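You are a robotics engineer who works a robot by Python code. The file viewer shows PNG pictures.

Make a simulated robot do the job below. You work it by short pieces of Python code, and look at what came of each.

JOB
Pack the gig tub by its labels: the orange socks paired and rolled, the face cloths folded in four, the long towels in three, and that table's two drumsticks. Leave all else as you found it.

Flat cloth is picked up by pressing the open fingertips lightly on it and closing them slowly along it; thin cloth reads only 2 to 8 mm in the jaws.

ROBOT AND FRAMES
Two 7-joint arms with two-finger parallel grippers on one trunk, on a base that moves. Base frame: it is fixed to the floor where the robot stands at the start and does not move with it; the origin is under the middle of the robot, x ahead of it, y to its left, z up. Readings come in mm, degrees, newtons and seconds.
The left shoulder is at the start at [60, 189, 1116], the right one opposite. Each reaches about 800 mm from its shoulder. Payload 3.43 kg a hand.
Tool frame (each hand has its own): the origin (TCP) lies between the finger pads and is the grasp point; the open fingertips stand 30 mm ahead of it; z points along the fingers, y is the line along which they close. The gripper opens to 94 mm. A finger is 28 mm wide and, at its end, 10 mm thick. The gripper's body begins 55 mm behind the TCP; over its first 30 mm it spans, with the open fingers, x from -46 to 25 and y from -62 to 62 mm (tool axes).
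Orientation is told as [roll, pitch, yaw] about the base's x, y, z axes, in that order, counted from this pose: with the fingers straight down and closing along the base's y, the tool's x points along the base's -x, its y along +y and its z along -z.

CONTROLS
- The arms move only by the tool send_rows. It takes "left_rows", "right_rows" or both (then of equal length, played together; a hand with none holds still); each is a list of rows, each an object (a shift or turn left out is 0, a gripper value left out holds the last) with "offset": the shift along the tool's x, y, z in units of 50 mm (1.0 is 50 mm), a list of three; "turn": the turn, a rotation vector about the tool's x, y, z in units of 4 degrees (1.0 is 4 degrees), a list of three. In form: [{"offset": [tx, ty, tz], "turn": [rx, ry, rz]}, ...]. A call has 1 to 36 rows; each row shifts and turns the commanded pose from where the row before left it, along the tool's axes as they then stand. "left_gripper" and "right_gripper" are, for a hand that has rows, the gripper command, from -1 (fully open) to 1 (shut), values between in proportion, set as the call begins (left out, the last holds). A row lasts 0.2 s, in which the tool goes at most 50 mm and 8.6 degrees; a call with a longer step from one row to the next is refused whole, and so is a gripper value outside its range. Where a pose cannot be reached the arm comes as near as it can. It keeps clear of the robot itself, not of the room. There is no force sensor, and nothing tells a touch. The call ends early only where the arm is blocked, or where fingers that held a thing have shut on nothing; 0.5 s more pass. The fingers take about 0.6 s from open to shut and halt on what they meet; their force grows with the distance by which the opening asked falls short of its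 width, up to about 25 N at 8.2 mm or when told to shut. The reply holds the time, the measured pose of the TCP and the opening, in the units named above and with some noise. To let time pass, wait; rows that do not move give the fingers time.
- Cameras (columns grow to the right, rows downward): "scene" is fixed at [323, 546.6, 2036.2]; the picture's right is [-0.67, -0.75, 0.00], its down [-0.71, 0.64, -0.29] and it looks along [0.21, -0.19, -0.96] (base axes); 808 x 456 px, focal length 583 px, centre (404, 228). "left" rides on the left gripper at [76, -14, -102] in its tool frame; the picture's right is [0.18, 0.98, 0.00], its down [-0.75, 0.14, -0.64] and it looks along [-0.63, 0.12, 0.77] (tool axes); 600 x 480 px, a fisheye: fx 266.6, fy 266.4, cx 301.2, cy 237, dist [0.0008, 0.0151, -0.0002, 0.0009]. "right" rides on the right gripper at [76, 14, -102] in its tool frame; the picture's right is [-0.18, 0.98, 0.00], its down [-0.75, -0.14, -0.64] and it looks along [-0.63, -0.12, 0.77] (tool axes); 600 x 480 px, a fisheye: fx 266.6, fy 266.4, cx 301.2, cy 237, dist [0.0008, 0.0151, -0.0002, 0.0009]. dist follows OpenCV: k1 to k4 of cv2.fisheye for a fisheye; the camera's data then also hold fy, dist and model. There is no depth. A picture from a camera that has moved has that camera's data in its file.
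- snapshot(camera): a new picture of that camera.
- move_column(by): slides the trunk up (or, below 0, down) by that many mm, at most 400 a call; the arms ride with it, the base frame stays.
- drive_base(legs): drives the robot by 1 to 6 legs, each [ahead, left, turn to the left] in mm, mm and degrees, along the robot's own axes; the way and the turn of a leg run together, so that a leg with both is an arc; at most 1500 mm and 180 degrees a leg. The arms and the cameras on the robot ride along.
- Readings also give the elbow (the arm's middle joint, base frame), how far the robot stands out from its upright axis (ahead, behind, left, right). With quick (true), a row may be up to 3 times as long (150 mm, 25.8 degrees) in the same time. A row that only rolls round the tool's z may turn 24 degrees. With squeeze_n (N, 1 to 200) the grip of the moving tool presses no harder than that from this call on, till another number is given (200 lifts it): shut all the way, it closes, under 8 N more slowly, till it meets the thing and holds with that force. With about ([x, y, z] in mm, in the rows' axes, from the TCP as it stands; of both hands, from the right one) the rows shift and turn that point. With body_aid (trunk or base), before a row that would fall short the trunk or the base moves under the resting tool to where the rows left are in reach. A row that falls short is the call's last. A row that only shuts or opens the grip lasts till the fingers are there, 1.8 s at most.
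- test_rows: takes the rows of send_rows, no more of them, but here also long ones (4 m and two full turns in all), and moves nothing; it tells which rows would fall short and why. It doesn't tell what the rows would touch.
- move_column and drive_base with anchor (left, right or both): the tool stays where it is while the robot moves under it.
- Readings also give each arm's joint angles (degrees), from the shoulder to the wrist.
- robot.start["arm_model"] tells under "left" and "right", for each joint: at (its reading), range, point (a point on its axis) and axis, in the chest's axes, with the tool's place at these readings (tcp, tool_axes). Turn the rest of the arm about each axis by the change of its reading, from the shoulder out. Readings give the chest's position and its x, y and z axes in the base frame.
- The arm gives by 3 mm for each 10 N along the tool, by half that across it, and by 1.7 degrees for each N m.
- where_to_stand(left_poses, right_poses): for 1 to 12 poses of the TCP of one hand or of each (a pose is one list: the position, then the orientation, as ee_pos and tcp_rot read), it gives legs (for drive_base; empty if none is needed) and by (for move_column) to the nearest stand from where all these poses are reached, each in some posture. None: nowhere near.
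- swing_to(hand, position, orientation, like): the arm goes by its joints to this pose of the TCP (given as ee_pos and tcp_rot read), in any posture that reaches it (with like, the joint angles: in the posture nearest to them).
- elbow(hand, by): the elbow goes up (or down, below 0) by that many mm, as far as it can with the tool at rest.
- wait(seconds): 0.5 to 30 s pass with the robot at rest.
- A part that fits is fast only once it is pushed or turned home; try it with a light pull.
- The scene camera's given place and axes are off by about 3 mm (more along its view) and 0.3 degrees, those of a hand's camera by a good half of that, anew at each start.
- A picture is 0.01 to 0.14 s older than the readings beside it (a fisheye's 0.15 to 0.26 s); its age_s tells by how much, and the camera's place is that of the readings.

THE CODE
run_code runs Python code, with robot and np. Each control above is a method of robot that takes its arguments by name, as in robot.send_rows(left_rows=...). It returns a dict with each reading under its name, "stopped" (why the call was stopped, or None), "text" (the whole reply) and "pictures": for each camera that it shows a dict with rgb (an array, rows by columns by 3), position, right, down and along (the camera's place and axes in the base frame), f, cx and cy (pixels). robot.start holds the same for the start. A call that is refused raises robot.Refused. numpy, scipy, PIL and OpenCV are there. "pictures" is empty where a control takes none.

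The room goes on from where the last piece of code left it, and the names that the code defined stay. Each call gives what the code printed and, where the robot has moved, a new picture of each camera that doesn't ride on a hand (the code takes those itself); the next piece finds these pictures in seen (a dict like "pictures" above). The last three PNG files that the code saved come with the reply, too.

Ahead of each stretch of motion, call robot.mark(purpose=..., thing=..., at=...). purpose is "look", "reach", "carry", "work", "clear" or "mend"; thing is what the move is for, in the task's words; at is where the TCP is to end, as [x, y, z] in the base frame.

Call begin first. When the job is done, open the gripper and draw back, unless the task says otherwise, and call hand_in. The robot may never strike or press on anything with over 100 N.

Request:
begin()

```text
The code runs in /workdir/runs/start0.
time: 0.0
left_ee_pos: [387.7, 420.2, 909.8]
left_tcp_rot: [-0.3, 0.4, 0.1]
left_grip_width: 94.0
left_joint angles: [36.1, 28.3, 22.1, 97.8, 0.6, 31.7, -36.6]
left_elbow: [237.9, 317.9, 1329.8]
right_ee_pos: [345.9, 46.8, 975.4]
right_tcp_rot: [-0.3, 0.3, 0.3]
right_grip_width: 94.0
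right_joint angles: [-40.6, 17.6, 17.9, 106.9, -0.6, 37.4, 40.9]
right_elbow: [188.0, -79.1, 1376.0]
trunk travel left (down, up): [-688.0, 302.0]
robot x, y, heading: [-1.4, 2.5, 0.1]
stands out: [440.0, 230.0, 480.0, 280.0]
chest position: [12.6, 1.7, 1116.9]
chest axes: [[0.9999, -0.0001, -0.0112], [0.0, 1.0, -0.0014], [0.0112, 0.0014, 0.9999]]
at 0 s; pictures: scene
```

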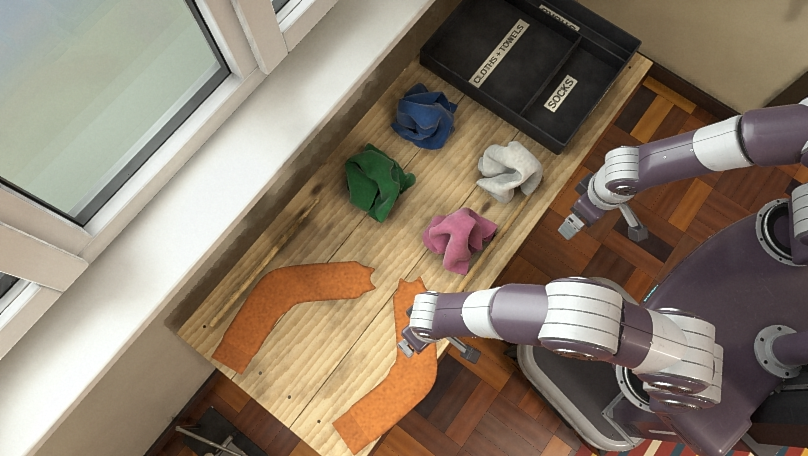

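```python
import numpy as np, cv2, json
from PIL import Image
print(robot.start.keys())
for k,v in robot.start.items():
    if k not in('pictures',): print(k, v)
P={}
for c in ['scene','left','right']:
    r=robot.snapshot(camera=c)
    p=r['pictures'][c]; P[c]=p
    print(c,{k:v for k,v in p.items() if k!='rgb'})
    im=Image.fromarray(p['rgb']); 
    im.resize((im.width*2,im.height*2),Image.LANCZOS).save(f'{c}.png')
```

```text
dict_keys(['stopped', 'text', 'time', 'left_ee_pos', 'left_tcp_rot', 'left_grip_width', 'left_joint angles', 'left_elbow', 'right_ee_pos', 'right_tcp_rot', 'right_grip_width', 'right_joint angles', 'right_elbow', 'trunk travel left (down, up)', 'robot x, y, heading', 'stands out', 'chest position', 'chest axes', 'pictures', 'arm_model'])
stopped None
text time: 0.0
left_ee_pos: [387.7, 420.2, 909.8]
left_tcp_rot: [-0.3, 0.4, 0.1]
left_grip_width: 94.0
left_joint angles: [36.1, 28.3, 22.1, 97.8, 0.6, 31.7, -36.6]
left_elbow: [237.9, 317.9, 1329.8]
right_ee_pos: [345.9, 46.8, 975.4]
right_tcp_rot: [-0.3, 0.3, 0.3]
right_grip_width: 94.0
right_joint angles: [-40.6, 17.6, 17.9, 106.9, -0.6, 37.4, 40.9]
right_elbow: [188.0, -79.1, 1376.0]
trunk travel left (down, up): [-688.0, 302.0]
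robot x, y, heading: [-1.4, 2.5, 0.1]
stands out: [440.0, 230.0, 480.0, 280.0]
chest position: [12.6, 1.7, 1116.9]
chest axes: [[0.9999, -0.0001, -0.0112], [0.0, 1.0, -0.0014], [0.0112, 0.0014, 0.9999]]
time 0.0
left_ee_pos [387.7, 420.2, 909.8]
left_tcp_rot [-0.3, 0.4, 0.1]
left_grip_width 94.0
left_joint angles [36.1, 28.3, 22.1, 97.8, 0.6, 31.7, -36.6]
left_elbow [237.9, 317.9, 1329.8]
right_ee_pos [345.9, 46.8, 975.4]
right_tcp_rot [-0.3, 0.3, 0.3]
right_grip_width 94.0
right_joint angles [-40.6, 17.6, 17.9, 106.9, -0.6, 37.4, 40.9]
right_elbow [188.0, -79.1, 1376.0]
trunk travel left (down, up) [-688.0, 302.0]
robot x, y, heading [-1.4, 2.5, 0.1]
stands out [440.0, 230.0, 480.0, 280.0]
chest position [12.6, 1.7, 1116.9]
chest axes [[0.9999, -0.0001, -0.0112], [0.0, 1.0, -0.0014], [0.0112, 0.0014, 0.9999]]
arm_model {'left': {'at': [36.11, 28.34, 22.06, 97.8, 0.63, 31.72, -36.58], 'range': [[-129.0, 129.0], [-18.0, 155.0], [-26.0, 95.0], [2.0, 147.0], [-164.0, 164.0], [-115.0, 55.0], [-172.0, 172.0]], 'point': [[48.7, 187.4, -100.2], [47.5, 187.3, -0.2], [106.9, 231.5, 140.2], [222.7, 316.5, 216.1], [284.0, 360.8, 161.6], [364.0, 418.2, 6.2], [365.1, 418.0, -63.8]], 'axis': [[-0.0112, -0.0014, 0.9999], [-0.5893, 0.8079, -0.0055], [-0.5893, 0.8079, -0.0055], [-0.5893, 0.8079, -0.0055], [-0.4352, -0.3117, 0.8447], [-0.5967, 0.8024, -0.0113], [-0.0157, 0.0024, 0.9999]], 'slides': [False, False, False, False, False, False, False], 'tcp': [367.2, 417.7, -198.8], 'tool_axes': [[-0.9999, -0.0011, -0.0157], [-0.001, 1.0, -0.0025], [0.0157, -0.0024, -0.9999]]}, 'right': {'at': [-40.65, 17.56, 17.94, 106.92, -0.62, 37.43, 40.87], 'range': [[-129.0, 129.0], [-18.0, 155.0], [-26.0, 95.0], [2.0, 147.0], [-164.0, 164.0], [-115.0, 55.0], [-172.0, 172.0]], 'point': [[48.7, -190.2, -100.8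], [47.6, -190.4, -0.8], [82.2, -159.4, 151.0], [172.4, -81.1, 261.3], [233.8, -28.7, 214.6], [320.5, 44.5, 69.9], [321.7, 44.4, -0.1]], 'axis': [[0.0112, 0.0014, -0.9999], [-0.6514, 0.7587, -0.0062], [-0.6514, 0.7587, -0.0062], [-0.6514, 0.7587, -0.0062], [0.4715, 0.3983, -0.7868], [-0.6578, 0.7531, -0.0129], [0.0174, -0.0019, -0.9998]], 'slides': [False, False, False, False, False, False, False], 'tcp': [324.1, 44.2, -135.1], 'tool_axes': [[-0.9998, -0.0047, -0.0174], [-0.0047, 1.0, -0.002], [0.0174, -0.0019, -0.9998]]}}
scene {'position': array([ 323. ,  546.6, 2036.2]), 'right': array([-0.6661, -0.7459,  0.    ]), 'down': array([-0.7146,  0.6381, -0.2866]), 'along': array([ 0.2138, -0.1909, -0.958 ]), 'f': 582.9, 'cx': 404.0, 'cy': 228.0, 'age_s': 0.103}
left {'position': array([ 313.2,  406.7, 1013.4]), 'right': array([-0.1855,  0.9826, -0.0055]), 'down': array([0.7575, 0.1466, 0.6362]), 'along': array([ 0.626 ,  0.1138, -0.7715]), 'f': 266.6, 'cx': 301.2, 'cy': 237.0, 'fy': 266.4, 'dist': array([ 0.0008,  0.0151, -0.0002,  0.0009]), 'model': 'fisheye', 'age_s': 0.213}
right {'position': array([ 270.1,   59.8, 1077.9]), 'right': array([ 0.1788,  0.9839, -0.0073]), 'down': array([ 0.7575, -0.133 ,  0.6392]), 'along': array([ 0.6279, -0.1198, -0.769 ]), 'f': 266.6, 'cx': 301.2, 'cy': 237.0, 'fy': 266.4, 'dist': array([ 0.0008,  0.0151, -0.0002,  0.0009]), 'model': 'fisheye', 'age_s': 0.228}
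at 0 s; pictures: scene.png, left.png, right.png
```

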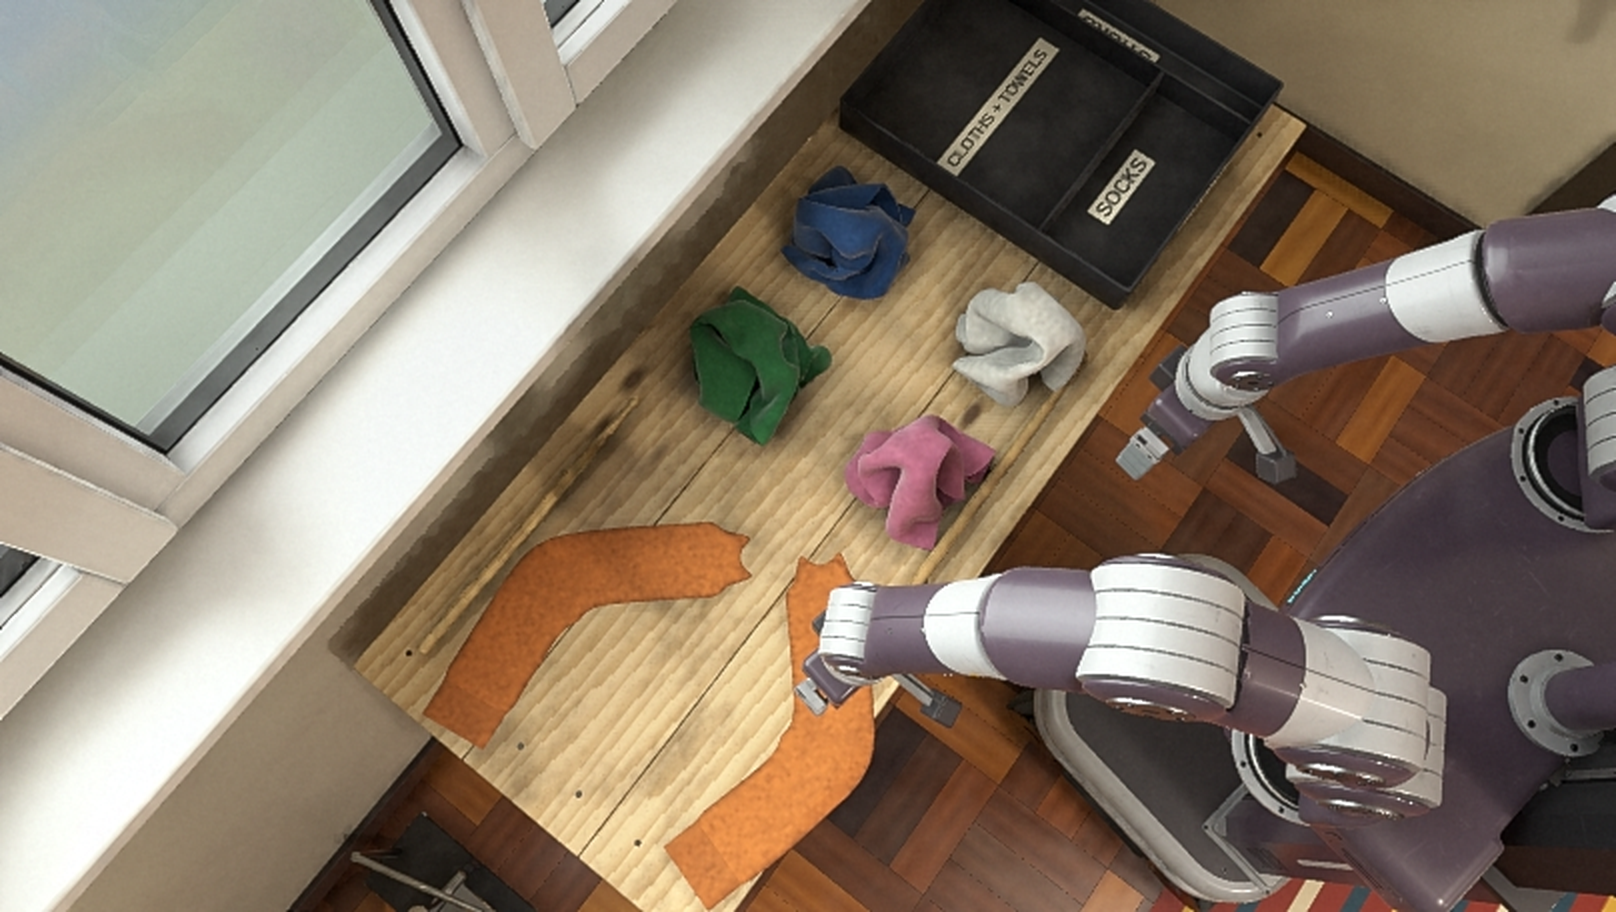

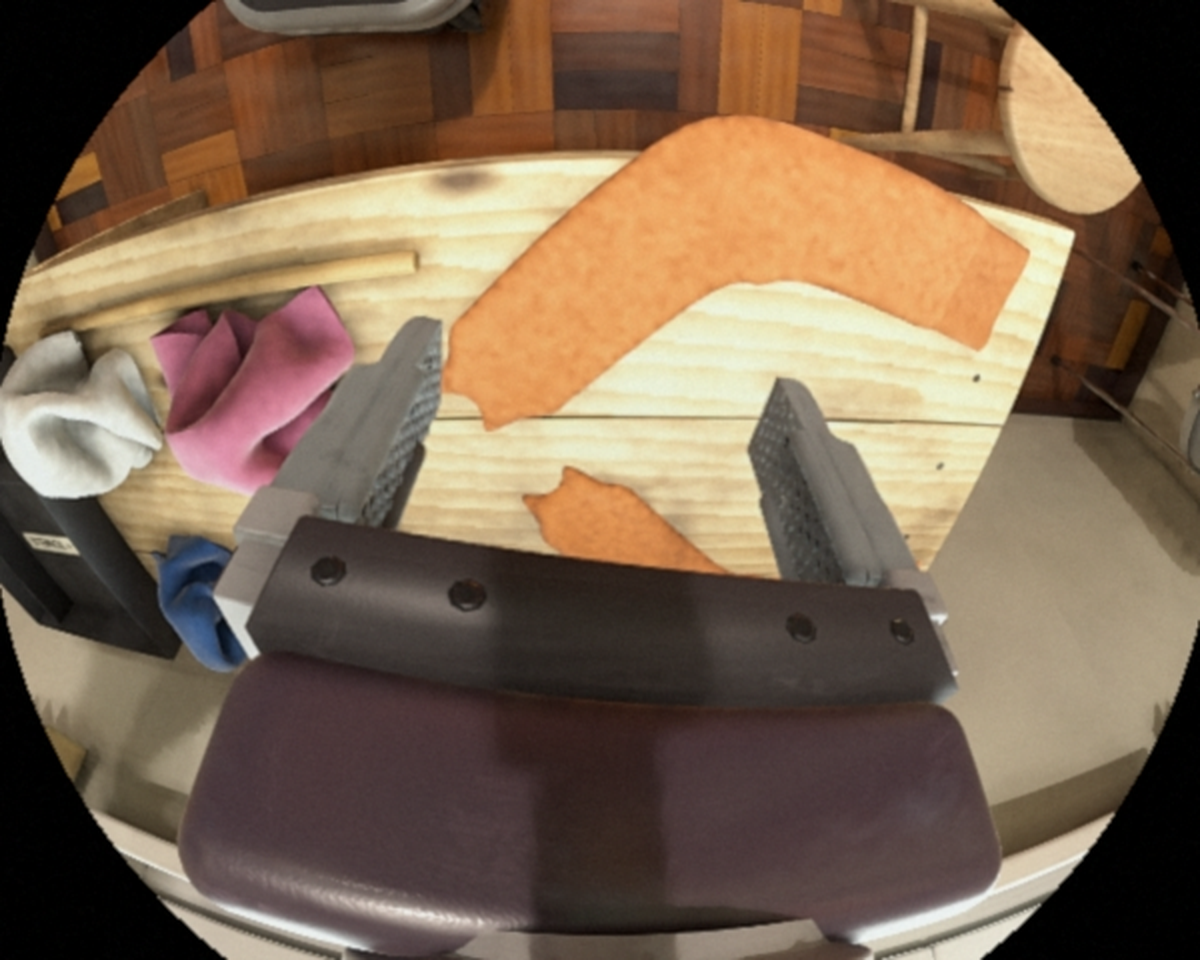

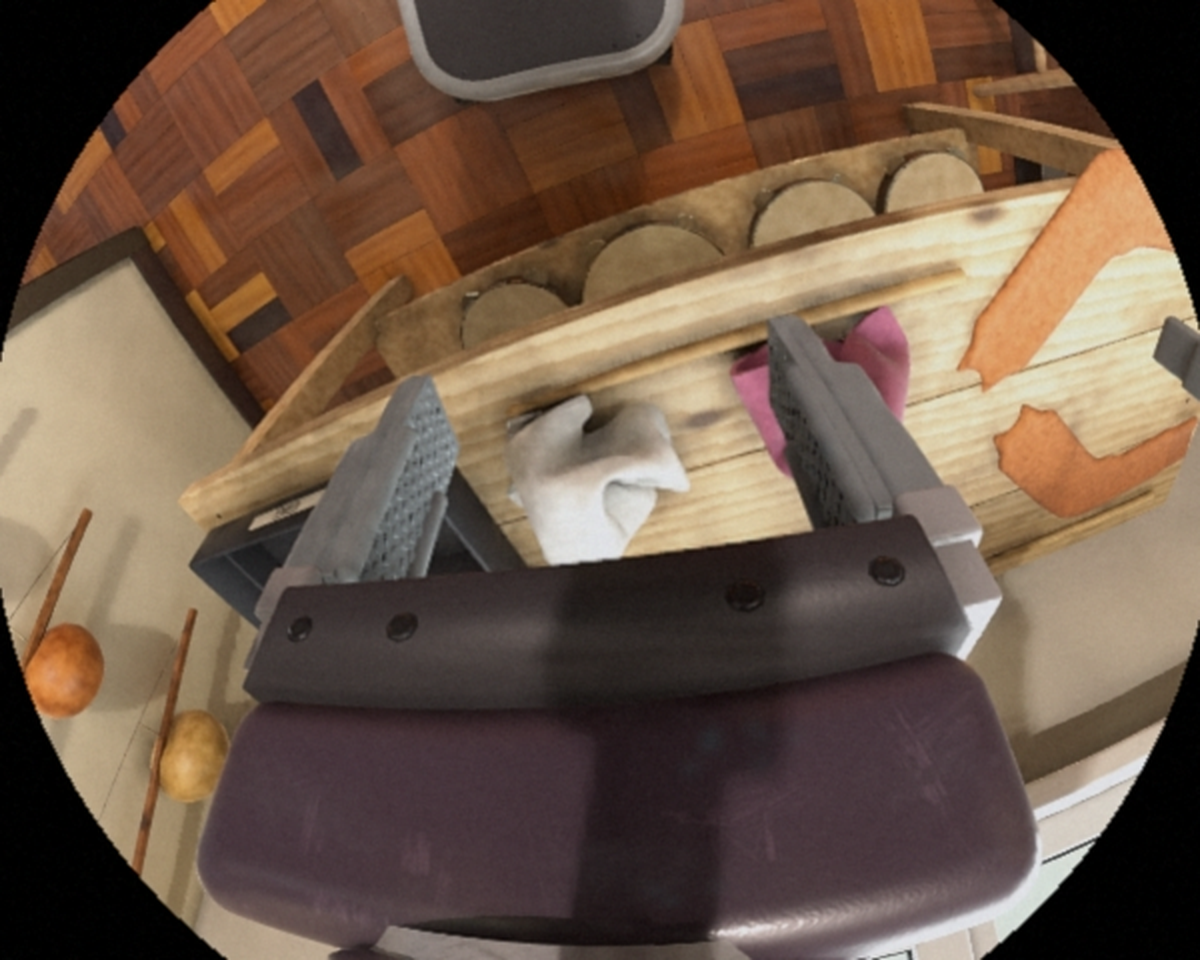

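```python
def ray(p,u,v):
    if p.get('model')=='fisheye':
        K=np.array([[p['f'],0,p['cx']],[0,p['fy'],p['cy']],[0,0,1]])
        xd=(u-p['cx'])/p['f']; yd=(v-p['cy'])/p['fy']
        td=np.hypot(xd,yd); k=p['dist']; t=td
        for _ in range(20):
            f=t*(1+k[0]*t**2+k[1]*t**4+k[2]*t**6+k[3]*t**8)-td
            df=1+3*k[0]*t**2+5*k[1]*t**4+7*k[2]*t**6+9*k[3]*t**8
            t-=f/df
        s=np.sin(t)/max(td,1e-9)
        d=np.array([xd*s,yd*s,np.cos(t)])
    else:
        d=np.array([(u-p['cx'])/p['f'],(v-p['cy'])/p['f'],1.])
    w=d[0]*np.array(p['right'])+d[1]*np.array(p['down'])+d[2]*np.array(p['along'])
    return np.array(p['position'],float), w/np.linalg.norm(w)
def proj(p,X):
    X=np.asarray(X,float); D=X-np.array(p['position'])
    x=D@np.array(p['right']); y=D@np.array(p['down']); z=D@np.array(p['along'])
    if p.get('model')=='fisheye':
        r=np.hypot(x,y); t=np.arctan2(r,z); k=p['dist']
        td=t*(1+k[0]*t**2+k[1]*t**4+k[2]*t**6+k[3]*t**8)
        s=td/np.maximum(r,1e-9)
        return np.stack([p['cx']+p['f']*x*s,p['cy']+p['fy']*y*s],-1)
    return np.stack([p['cx']+p['f']*x/z,p['cy']+p['f']*y/z],-1)
def onz(p,u,v,z):
    o,d=ray(p,u,v); return o+d*(z-o[2])/d[2]
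def tri(*obs):
    A=np.zeros((3,3));b=np.zeros(3);R=[]
    for p,u,v in obs:
        o,d=ray(p,u,v);M=np.eye(3)-np.outer(d,d);A+=M;b+=M@o;R.append((o,M))
    X=np.linalg.solve(A,b)
    return X.round(1),[round(float(np.linalg.norm(M@(X-o))),1) for o,M in R]
S,L,Rr=P['scene'],P['left'],P['right']
h=lambda p,u,v:(p,u/2-.25,v/2-.25)
print('sock1 cuff far',tri(h(S,665,847),h(L,982,350)))
print('sock1 cuff near',tri(h(S,708,908),h(L,1030,254)))
print('sock1 toe',tri(h(S,800,557),h(L,489,430),h(Rr,985,391)))
print('sock2 toe',tri(h(S,751,576),h(L,567,466),h(Rr,1024,404)))
print('sock2 toe',tri(h(S,750,539),h(L,523,496),h(Rr,994,438)))
print('nail',tri(h(S,638,843),h(L,976,378)))
print('nail',tri(h(S,579,794),h(L,940,466)))
print('knot',tri(h(S,972,412),h(Rr,705,420)))
print('table corner',tri(h(S,1306,124),h(Rr,181,497)))
print('tub corner',tri(h(S,1283,84),h(Rr,192,563)))
print('stick butt',tri(h(L,416,262),h(Rr,965,273)))
```

```text
sock1 cuff far (array([390.8, 690.3, 720.9]), [2.7, 2.7])
sock1 cuff near (array([313.4, 695.2, 718. ]), [2.7, 2.7])
sock1 toe (array([531.8, 369.2, 714.1]), [3.1, 3.3, 2.7])
sock2 toe (array([553.1, 426.7, 713.5]), [2.4, 2.6, 2.9])
sock2 toe (array([588.1, 398. , 714.6]), [2.3, 2.8, 0.8])
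nail (array([415.2, 710.6, 708.9]), [1.5, 1.5])
nail (array([498.2, 726.3, 709.3]), [0.9, 0.9])
knot (array([530.2,  97.5, 705.6]), [0.4, 0.4])
table corner (array([ 522.7, -506.1,  705.5]), [3.9, 3.9])
tub corner (array([ 570.4, -475.6,  771.7]), [3.4, 3.4])
stick butt (array([410.6, 316.1, 724.9]), [2.6, 2.6])
at 0 s; pictures: none, as the robot has not moved
```

```python
from PIL import ImageDraw
ZT=710.
def ortho(p,z=None,xr=(250,1050),yr=(-600,850),s=1.0,grid=100,name=None,marks=None):
    # picture: up=+x, left=+y
    z=ZT if z is None else z
    H=int((xr[1]-xr[0])*s);W=int((yr[1]-yr[0])*s)
    xs=xr[1]-(np.arange(H)+.5)/s; ys=yr[1]-(np.arange(W)+.5)/s
    X,Y=np.meshgrid(xs,ys,indexing='ij')
    uv=proj(p,np.stack([X,Y,np.full_like(X,z)],-1)).astype(np.float32)
    im=cv2.remap(p['rgb'],uv[...,0],uv[...,1],cv2.INTER_CUBIC)
    if name is None: return im
    I=Image.fromarray(im);d=ImageDraw.Draw(I,'RGBA')
    if grid:
        for x in range(int(np.ceil(xr[0]/grid))*grid,int(xr[1])+1,grid):
            d.line([(0,(xr[1]-x)*s),(W,(xr[1]-x)*s)],fill=(0,255,255,70));d.text((2,(xr[1]-x)*s),str(x),fill=(255,255,0,255))
        for y in range(int(np.ceil(yr[0]/grid))*grid,int(yr[1])+1,grid):
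            d.line([((yr[1]-y)*s,0),((yr[1]-y)*s,H)],fill=(0,255,255,70));d.text(((yr[1]-y)*s+2,2),str(y),fill=(255,255,0,255))
    for m in marks or []:
        u=(yr[1]-m[1])*s;v=(xr[1]-m[0])*s; d.ellipse([u-3,v-3,u+3,v+3],outline=(255,0,0,255))
    I.save(name); return im
def avgsnap(c,n=4):
    ps=[robot.snapshot(camera=c)['pictures'][c] for _ in range(n)]
    p=dict(ps[-1]); p['rgb']=np.mean([q['rgb'].astype(float) for q in ps],0).round().astype(np.uint8); return p
S0=avgsnap('scene',6)
ortho(S0,s=1.2,name='o.png')
def crop(p,box,k,name,g=1.0):
    a=(255*(p['rgb']/255.)**g).astype(np.uint8)
    im=Image.fromarray(a).crop(box); im.resize((int(im.width*k),int(im.height*k)),Image.LANCZOS).save(name)
crop(S0,(400,0,680,180),5,'tub.png',0.6)
crop(S0,(320,60,570,300),5,'cl.png',0.7)
```

```text
at 0 s; pictures: o.png, tub.png, cl.png
```

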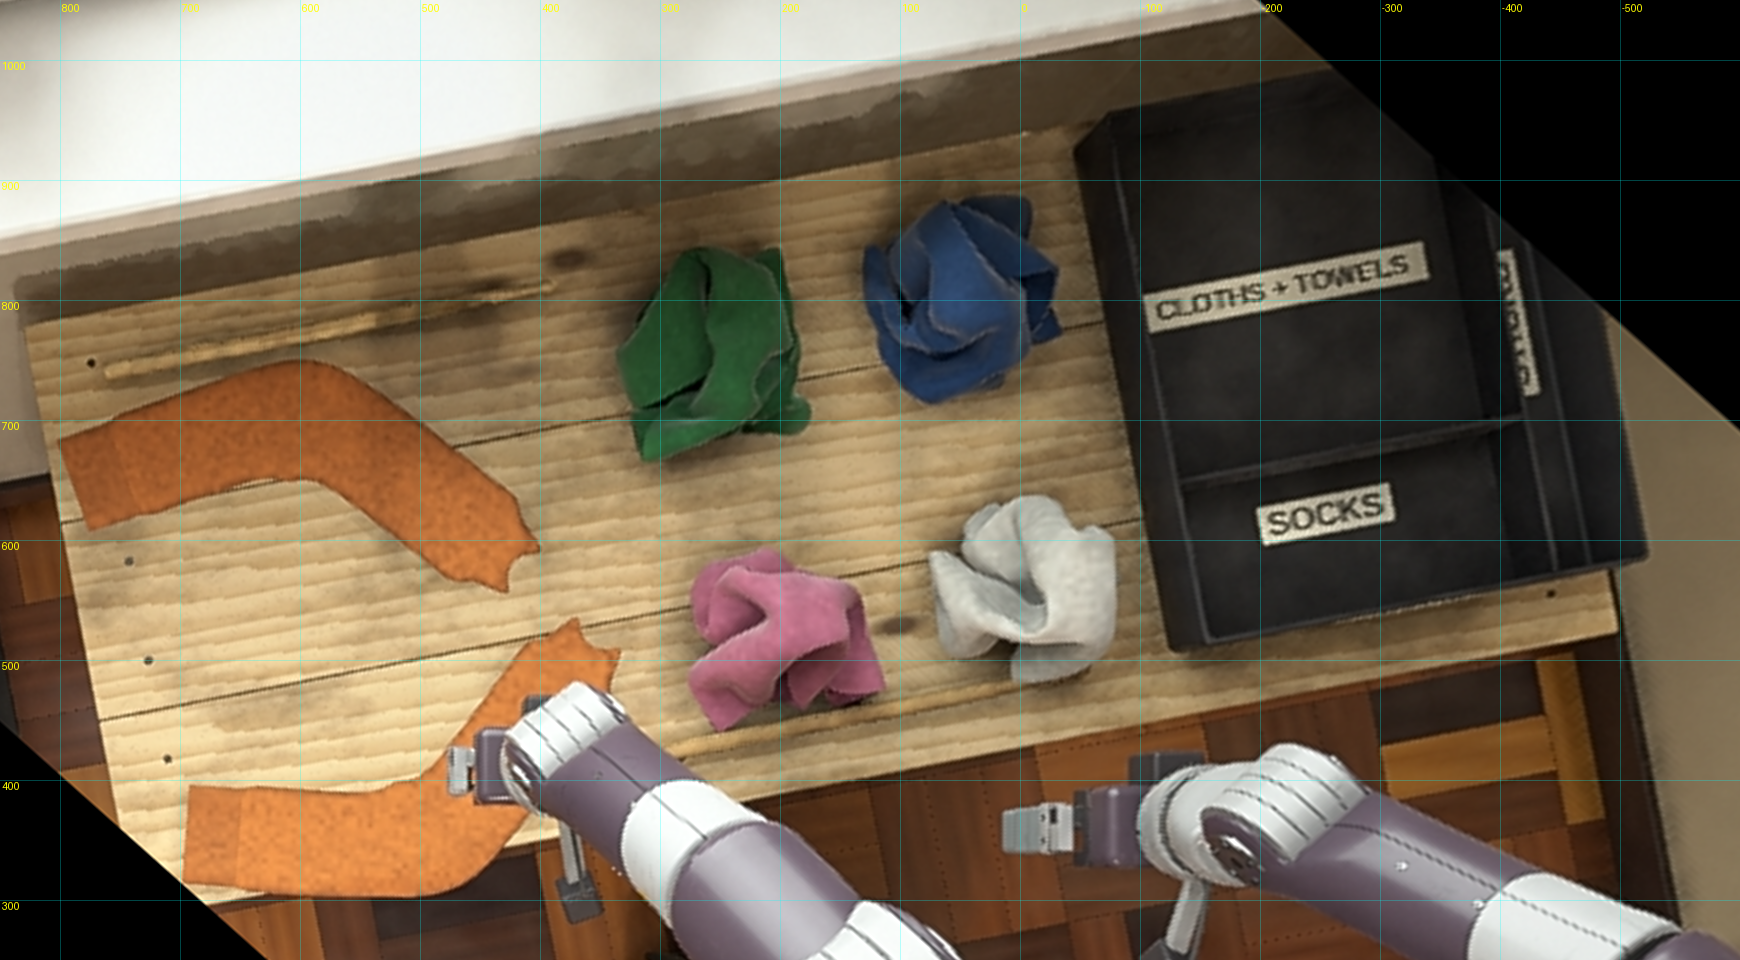

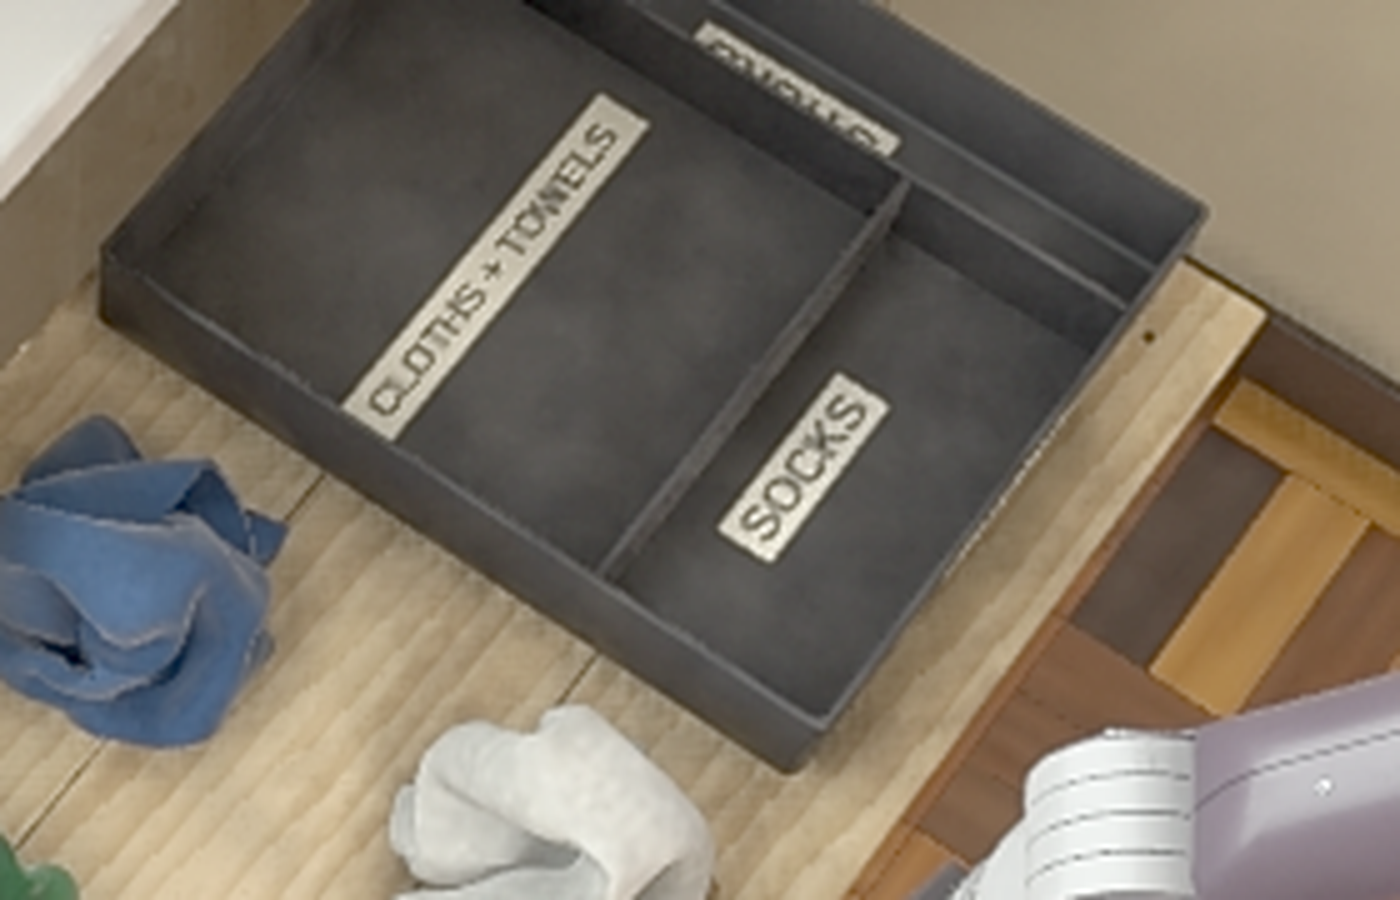

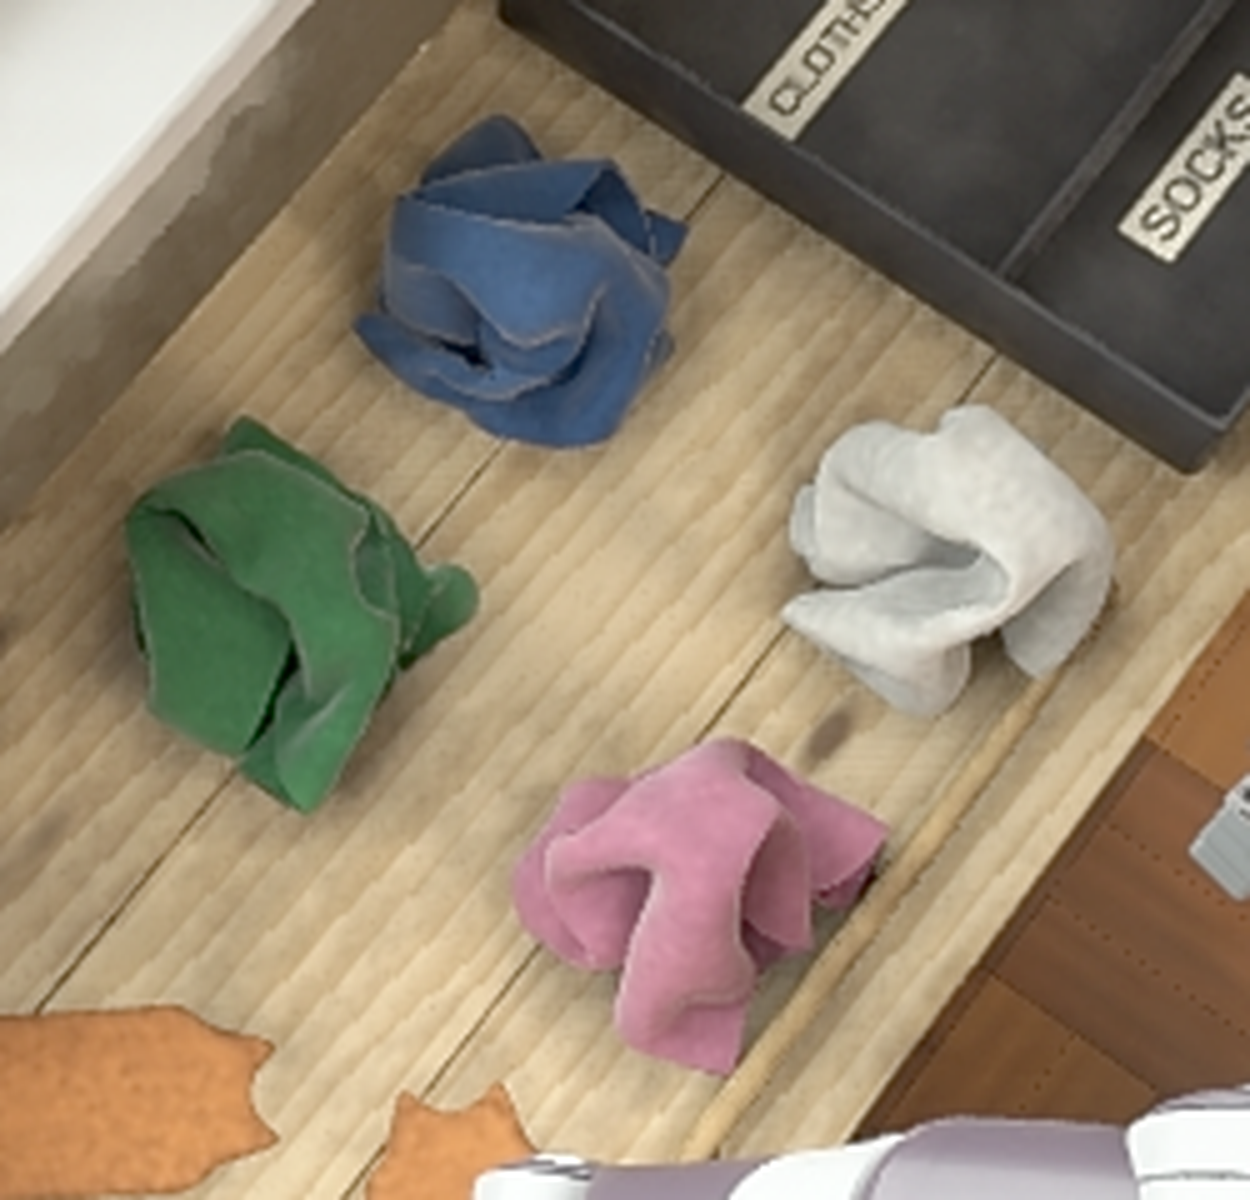

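```python
L0=avgsnap('left',4);R0p=avgsnap('right',4)
def persp(p,dirv,upv,fov,name,W=1000,H=800,g=1.0):
    a=np.array(dirv,float);a/=np.linalg.norm(a);r=np.cross(a,upv);r/=np.linalg.norm(r);d=np.cross(a,r)
    f=W/2/np.tan(np.radians(fov/2))
    U,V=np.meshgrid(np.arange(W)-W/2,np.arange(H)-H/2)
    X=np.array(p['position'])+100*(a+U[...,None]/f*r+V[...,None]/f*d)
    uv=proj(p,X).astype(np.float32)
    im=cv2.remap(p['rgb'],uv[...,0],uv[...,1],cv2.INTER_CUBIC)
    im=(255*(im/255.)**g).astype(np.uint8)
    if name: Image.fromarray(im).save(name)
    return dict(rgb=im,position=p['position'],right=r,down=d,along=a,f=f,cx=W/2,cy=H/2)
q1=persp(R0p,(0.35,-0.8,-0.5),(0,0,1),70,'a.png',g=0.7)
q2=persp(L0,(0.4,-0.85,-0.35),(0,0,1),60,'b.png',g=0.7)
for n,(u,v) in dict(nearR=(653,62),farL=(178,333),leftmid=(290,428),near2=(500,285),far2=(405,72)).items(): print(n,onz(S0,u,v,710).round())
for z in (150,200,250,300):
    print(z,'base front L',onz(L0,175,16,z).round(),'R',onz(R0p,285,42,z).round(),onz(S0,519,352,z).round())
```

```text
nearR [ 524. -499.  710.]
farL [774. 827. 710.]
leftmid [447. 765. 710.]
near2 [369. 209. 710.]
far2 [931.   0. 710.]
150 base front L [226.  -7. 150.] R [227.   9. 150.] [194. 172. 150.]
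200 base front L [231.  17. 200.] R [229.  11. 200.] [198. 182. 200.]
250 base front L [237.  41. 250.] R [232.  14. 250.] [201. 192. 250.]
300 base front L [242.  65. 300.] R [234.  17. 300.] [204. 202. 300.]
at 0 s; pictures: a.png, b.png
```

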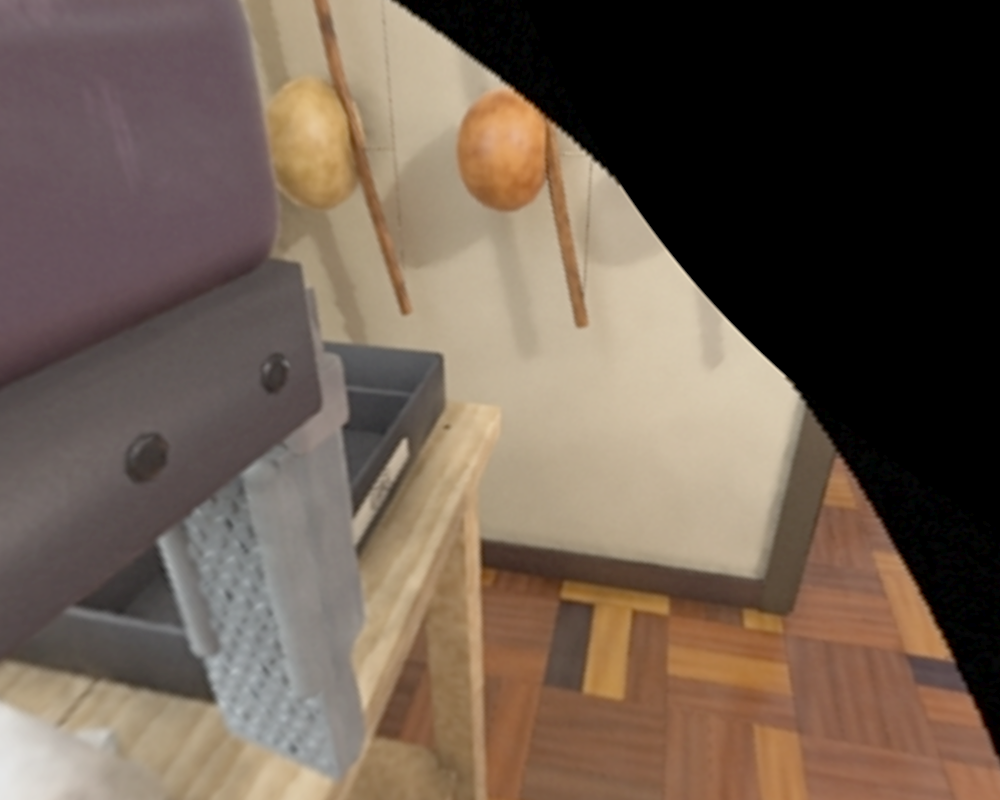

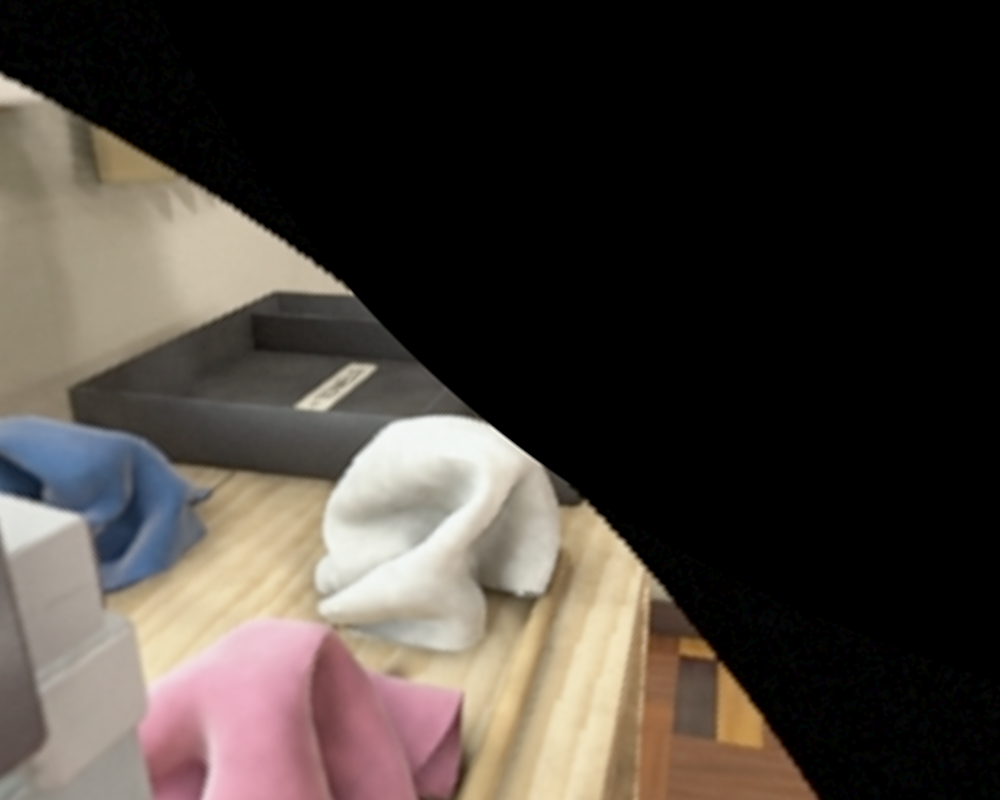

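```python
from scipy.spatial.transform import Rotation as Rot, Slerp
TH=10.8
RT=Rot.from_euler('z',TH,degrees=True).as_matrix()
def B(p): return np.asarray(p,float)@RT.T   # table->base
def T(p): return np.asarray(p,float)@RT     # base->table
def tp(p):
    q=dict(p)
    for k in('position','right','down','along'): q[k]=T(p[k])
    return q
S0t,L0t,R0t=tp(S0),tp(L0),tp(R0p)
ortho(S0t,xr=(380,1020),yr=(-680,720),s=1.25,name='o.png')
print('feet',onz(R0t,200,140,0).round(),onz(R0t,455,52,0).round())
for z in (100,200,300): print(z,'shelf',onz(R0t,192,162,z).round(),onz(R0t,478,65,z).round())
q1t=tp(q1);q2t=tp(q2)
print('tub near right top',tri((S0t,641.3,42),(q1t,443,353)))
print('tub far left top',tri((S0t,420.5,49.5),(q2t,68,388)))
print('tub far left bottom',tri((S0t,420.2,63.5),(q2t,73,418)))
print('label',tri((S0t,529.5,24),(q2t,378,366)))
for n,(u,v) in dict(nl=(564.5,144),fl=(420.5,49.5),nr=(641.3,42)).items(): print(n,onz(S0t,u,v,772).round())
for z in (750,760,770):
  for n,(u,v) in dict(div_l=(520.5,114.5),div_r=(581,35.5),sd_near=(624,60),sd_far=(505,0)).items(): print(z,n,onz(S0t,u,v,z).round())
print('bottom nl',onz(S0t,558.5,154,710).round(), 'inner floor r near',onz(S0t,629,53,714).round(),onz(S0t,538,0,714).round())
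for z in (800,850,900,950,1000): print('sill',z,onz(S0t,165,306,z).round(),onz(S0t,430,8,z).round(),onz(L0t,560,397,z).round(),onz(L0t,480,450,z).round())
crop(L0,(300,240,600,480),4,'a.png')
```

```text
feet [ 440. -536.    0.] [426. 604.   0.]
100 shelf [ 493. -570.  100.] [477. 643. 100.]
200 shelf [ 471. -510.  200.] [456. 579. 200.]
300 shelf [ 449. -451.  300.] [436. 514. 300.]
tub near right top (array([ 468.3, -568.2,  780.1]), [5.8, 5.8])
tub far left top (array([ 896.8, -218.8,  773.7]), [2.7, 2.7])
tub far left bottom (array([ 878.6, -196.2,  757.2]), [4.0, 4.0])
label (array([ 733.9, -482. ,  722.6]), [3.4, 3.4])
nl [ 474. -219.  772.]
fl [ 899. -218.  772.]
nr [ 473. -571.  772.]
750 div_l [ 604. -232.  750.]
750 div_r [ 607. -512.  750.]
750 sd_near [ 482. -517.  750.]
750 sd_far [ 822. -482.  750.]
760 div_l [ 602. -227.  760.]
760 div_r [ 605. -504.  760.]
760 sd_near [ 482. -509.  760.]
760 sd_far [ 819. -475.  760.]
770 div_l [ 601. -221.  770.]
770 div_r [ 604. -497.  770.]
770 sd_near [ 481. -502.  770.]
770 sd_far [ 816. -467.  770.]
bottom nl [ 474. -222.  710.] inner floor r near [ 484. -571.  714.] [ 763. -563.  714.]
sill 800 [943. 630. 800.] [ 941. -312.  800.] [3442. 3939.  800.] [-13454.  -8718.    800.]
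sill 850 [922. 623. 850.] [ 920. -280.  850.] [2725. 3096.  850.] [-10212.  -6595.    850.]
sill 900 [901. 617. 900.] [ 899. -248.  900.] [2009. 2253.  900.] [-6969. -4473.   900.]
sill 950 [880. 611. 950.] [ 878. -216.  950.] [1292. 1410.  950.] [-3727. -2350.   950.]
sill 1000 [ 858.  605. 1000.] [ 857. -184. 1000.] [ 576.  567. 1000.] [-485. -228. 1000.]
at 0 s; pictures: o.png, a.png
```

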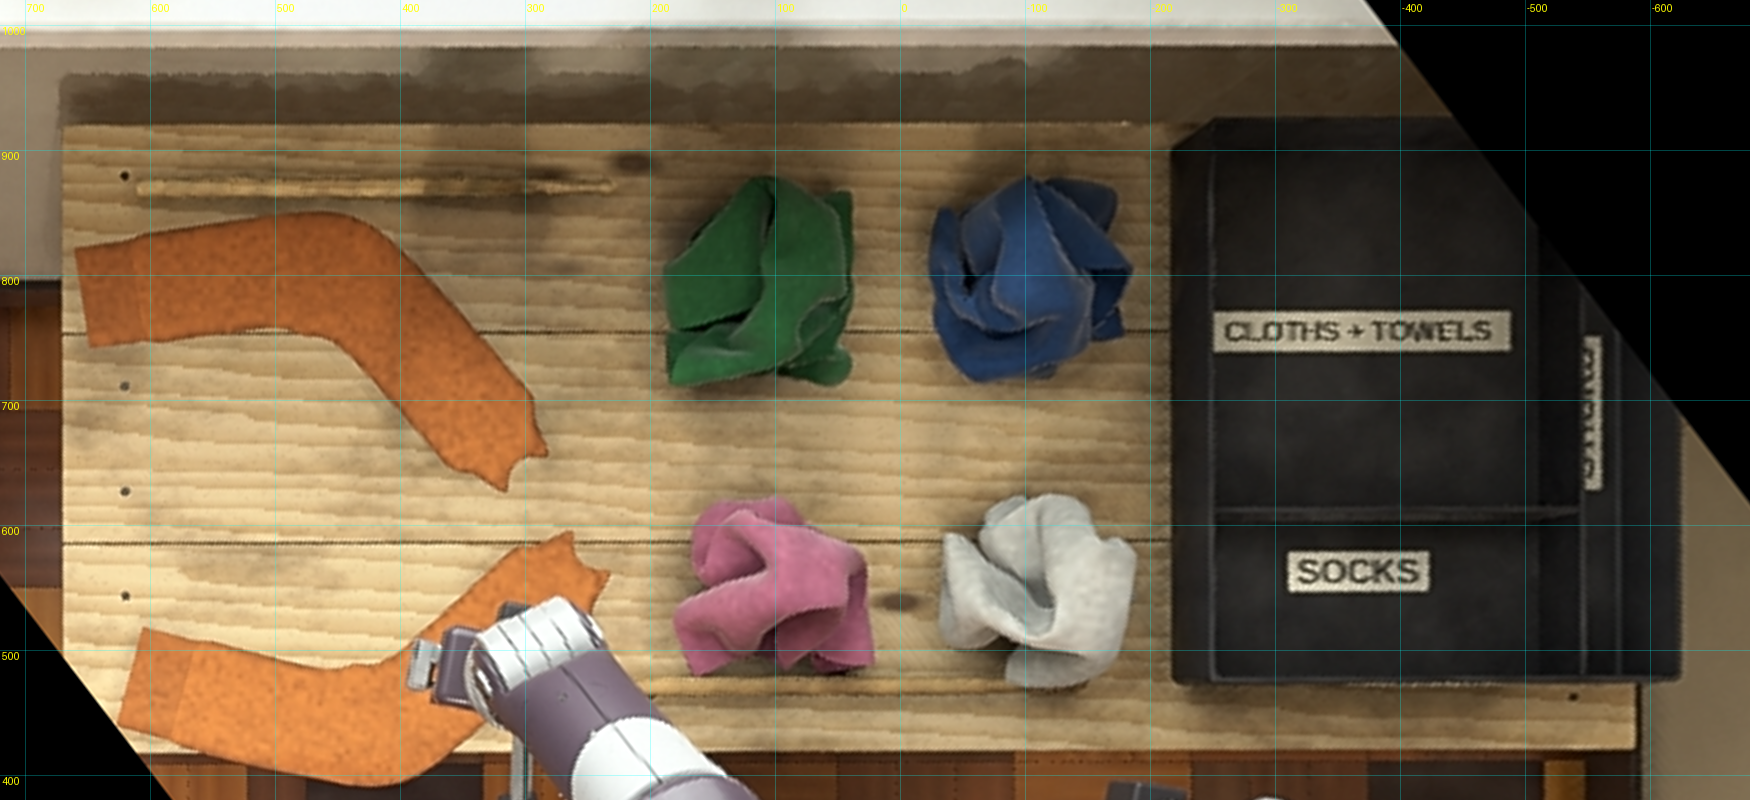

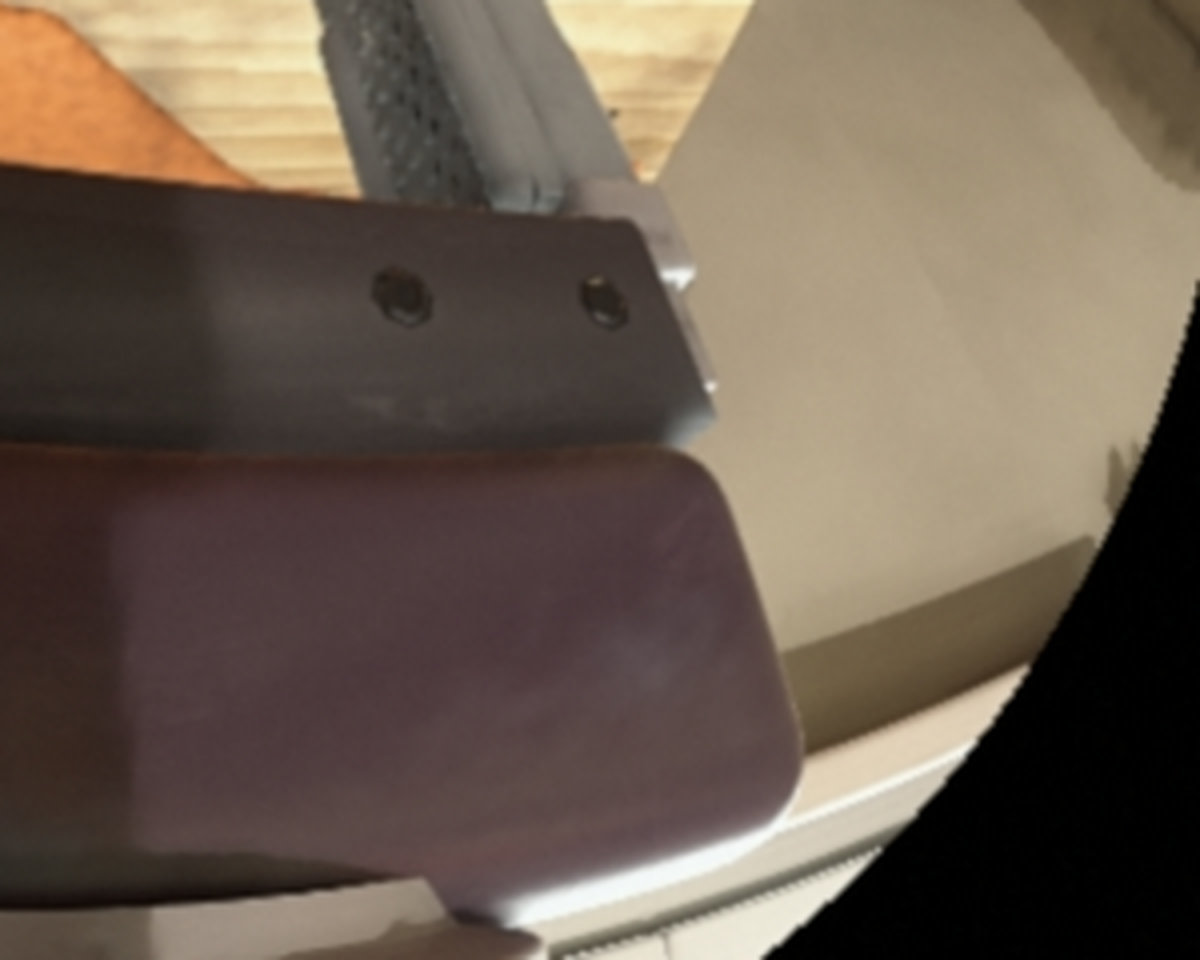

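```python
def line2(p1,uv1,p2,uv2):
    o1,d1=ray(p1,*uv1);o2,d2=ray(p2,*uv2)
    t=np.linalg.solve(np.array([[d1[0],-d2[0]],[d1[2],-d2[2]]]),np.array([o2[0]-o1[0],o2[2]-o1[2]]))
    return (o1+t[0]*d1).round(),(o2+t[1]*d2).round()
for uv in [(500.7,428.7),(557,406)]:
    print('sill low',line2(S0t,proj(S0t,[983,300,710]),L0t,uv))
print('sill top',line2(S0t,proj(S0t,[997,300,710]),L0t,(535,427)))
print('wall/floor',onz(S0t,*proj(S0t,[797,700,710]),0), onz(S0t,*proj(S0t,[797,700,710]),90))
print('side wall',onz(q1t,500,572,0),onz(q1t,760,612,0),onz(q1t,795,610,0))
AM=robot.start['arm_model']
R0=np.diag([-1.,1,-1])
def rpy2R(r): return Rot.from_euler('xyz',r,degrees=True).as_matrix()@R0
def R2rpy(R): return Rot.from_matrix(R@R0.T).as_euler('xyz',degrees=True)
def fk(h,q,pts=False):
    m=AM[h];R=np.eye(3);t=np.zeros(3);J=[]
    for i in range(7):
        a=np.array(m['axis'][i]);a=a/np.linalg.norm(a);p=np.array(m['point'][i])
        J.append((R@p+t,R@a))
        Ri=Rot.from_rotvec(a*np.radians(q[i]-m['at'][i])).as_matrix()
        t=R@(p-Ri@p)+t;R=R@Ri
    pos=R@np.array(m['tcp'])+t;Rt=R@np.array(m['tool_axes']).T
    return (pos,Rt,J) if pts else (pos,Rt)
for q in ([0,0,0,0,0,0,0],[0,90,0,0,0,0,0],[0,60,20,30,0,0,0]):
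    p,R,J=fk('left',q,True);print(q,p.round(),R[:,2].round(2),[j[0].round().tolist() for j in J])
# base front vs stool etc.
print('stool seat',[onz(L0t,502,45,z).round() for z in (450,600,700)],'stool foot',onz(L0t,420,70,0).round())
```

```text
sill low (array([862., 338., 994.]), array([862., 712., 994.]))
sill low (array([862., 338., 996.]), array([862., 882., 996.]))
sill top (array([ 863.,  341., 1018.]), array([ 863.,  799., 1018.]))
wall/floor [999.12479219 819.73561455   0.        ] [973.51429001 804.55992399  90.        ]
side wall [  530.16900769 -1105.66227134     0.        ] [   -2.16036288 -1110.63281859     0.        ] [  -71.11006911 -1131.79100604     0.        ]
[0, 0, 0, 0, 0, 0, 0] [ 39. 186. 793.] [-0.01 -0.    1.  ] [[49.0, 187.0, -100.0], [48.0, 187.0, -0.0], [46.0, 187.0, 159.0], [79.0, 187.0, 318.0], [43.0, 187.0, 404.0], [41.0, 187.0, 588.0], [40.0, 186.0, 658.0]]
[0, 90, 0, 0, 0, 0, 0] [840. 187.   9.] [1.   0.   0.01] [[49.0, 187.0, -100.0], [48.0, 187.0, -0.0], [206.0, 187.0, 1.0], [365.0, 187.0, -31.0], [451.0, 187.0, 4.0], [635.0, 187.0, 6.0], [705.0, 187.0, 7.0]]
[0, 60, 20, 30, 0, 0, 0] [807. 187. -49.] [ 0.94  0.   -0.33] [[49.0, 187.0, -100.0], [48.0, 187.0, -0.0], [184.0, 187.0, 81.0], [347.0, 187.0, 76.0], [440.0, 187.0, 80.0], [613.0, 187.0, 19.0], [679.0, 187.0, -4.0]]
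stool seat [array([295., 783., 450.]), array([318., 666., 600.]), array([334., 587., 700.])] stool foot [411. 778.   0.]
at 0 s; pictures: none, as the robot has not moved
```

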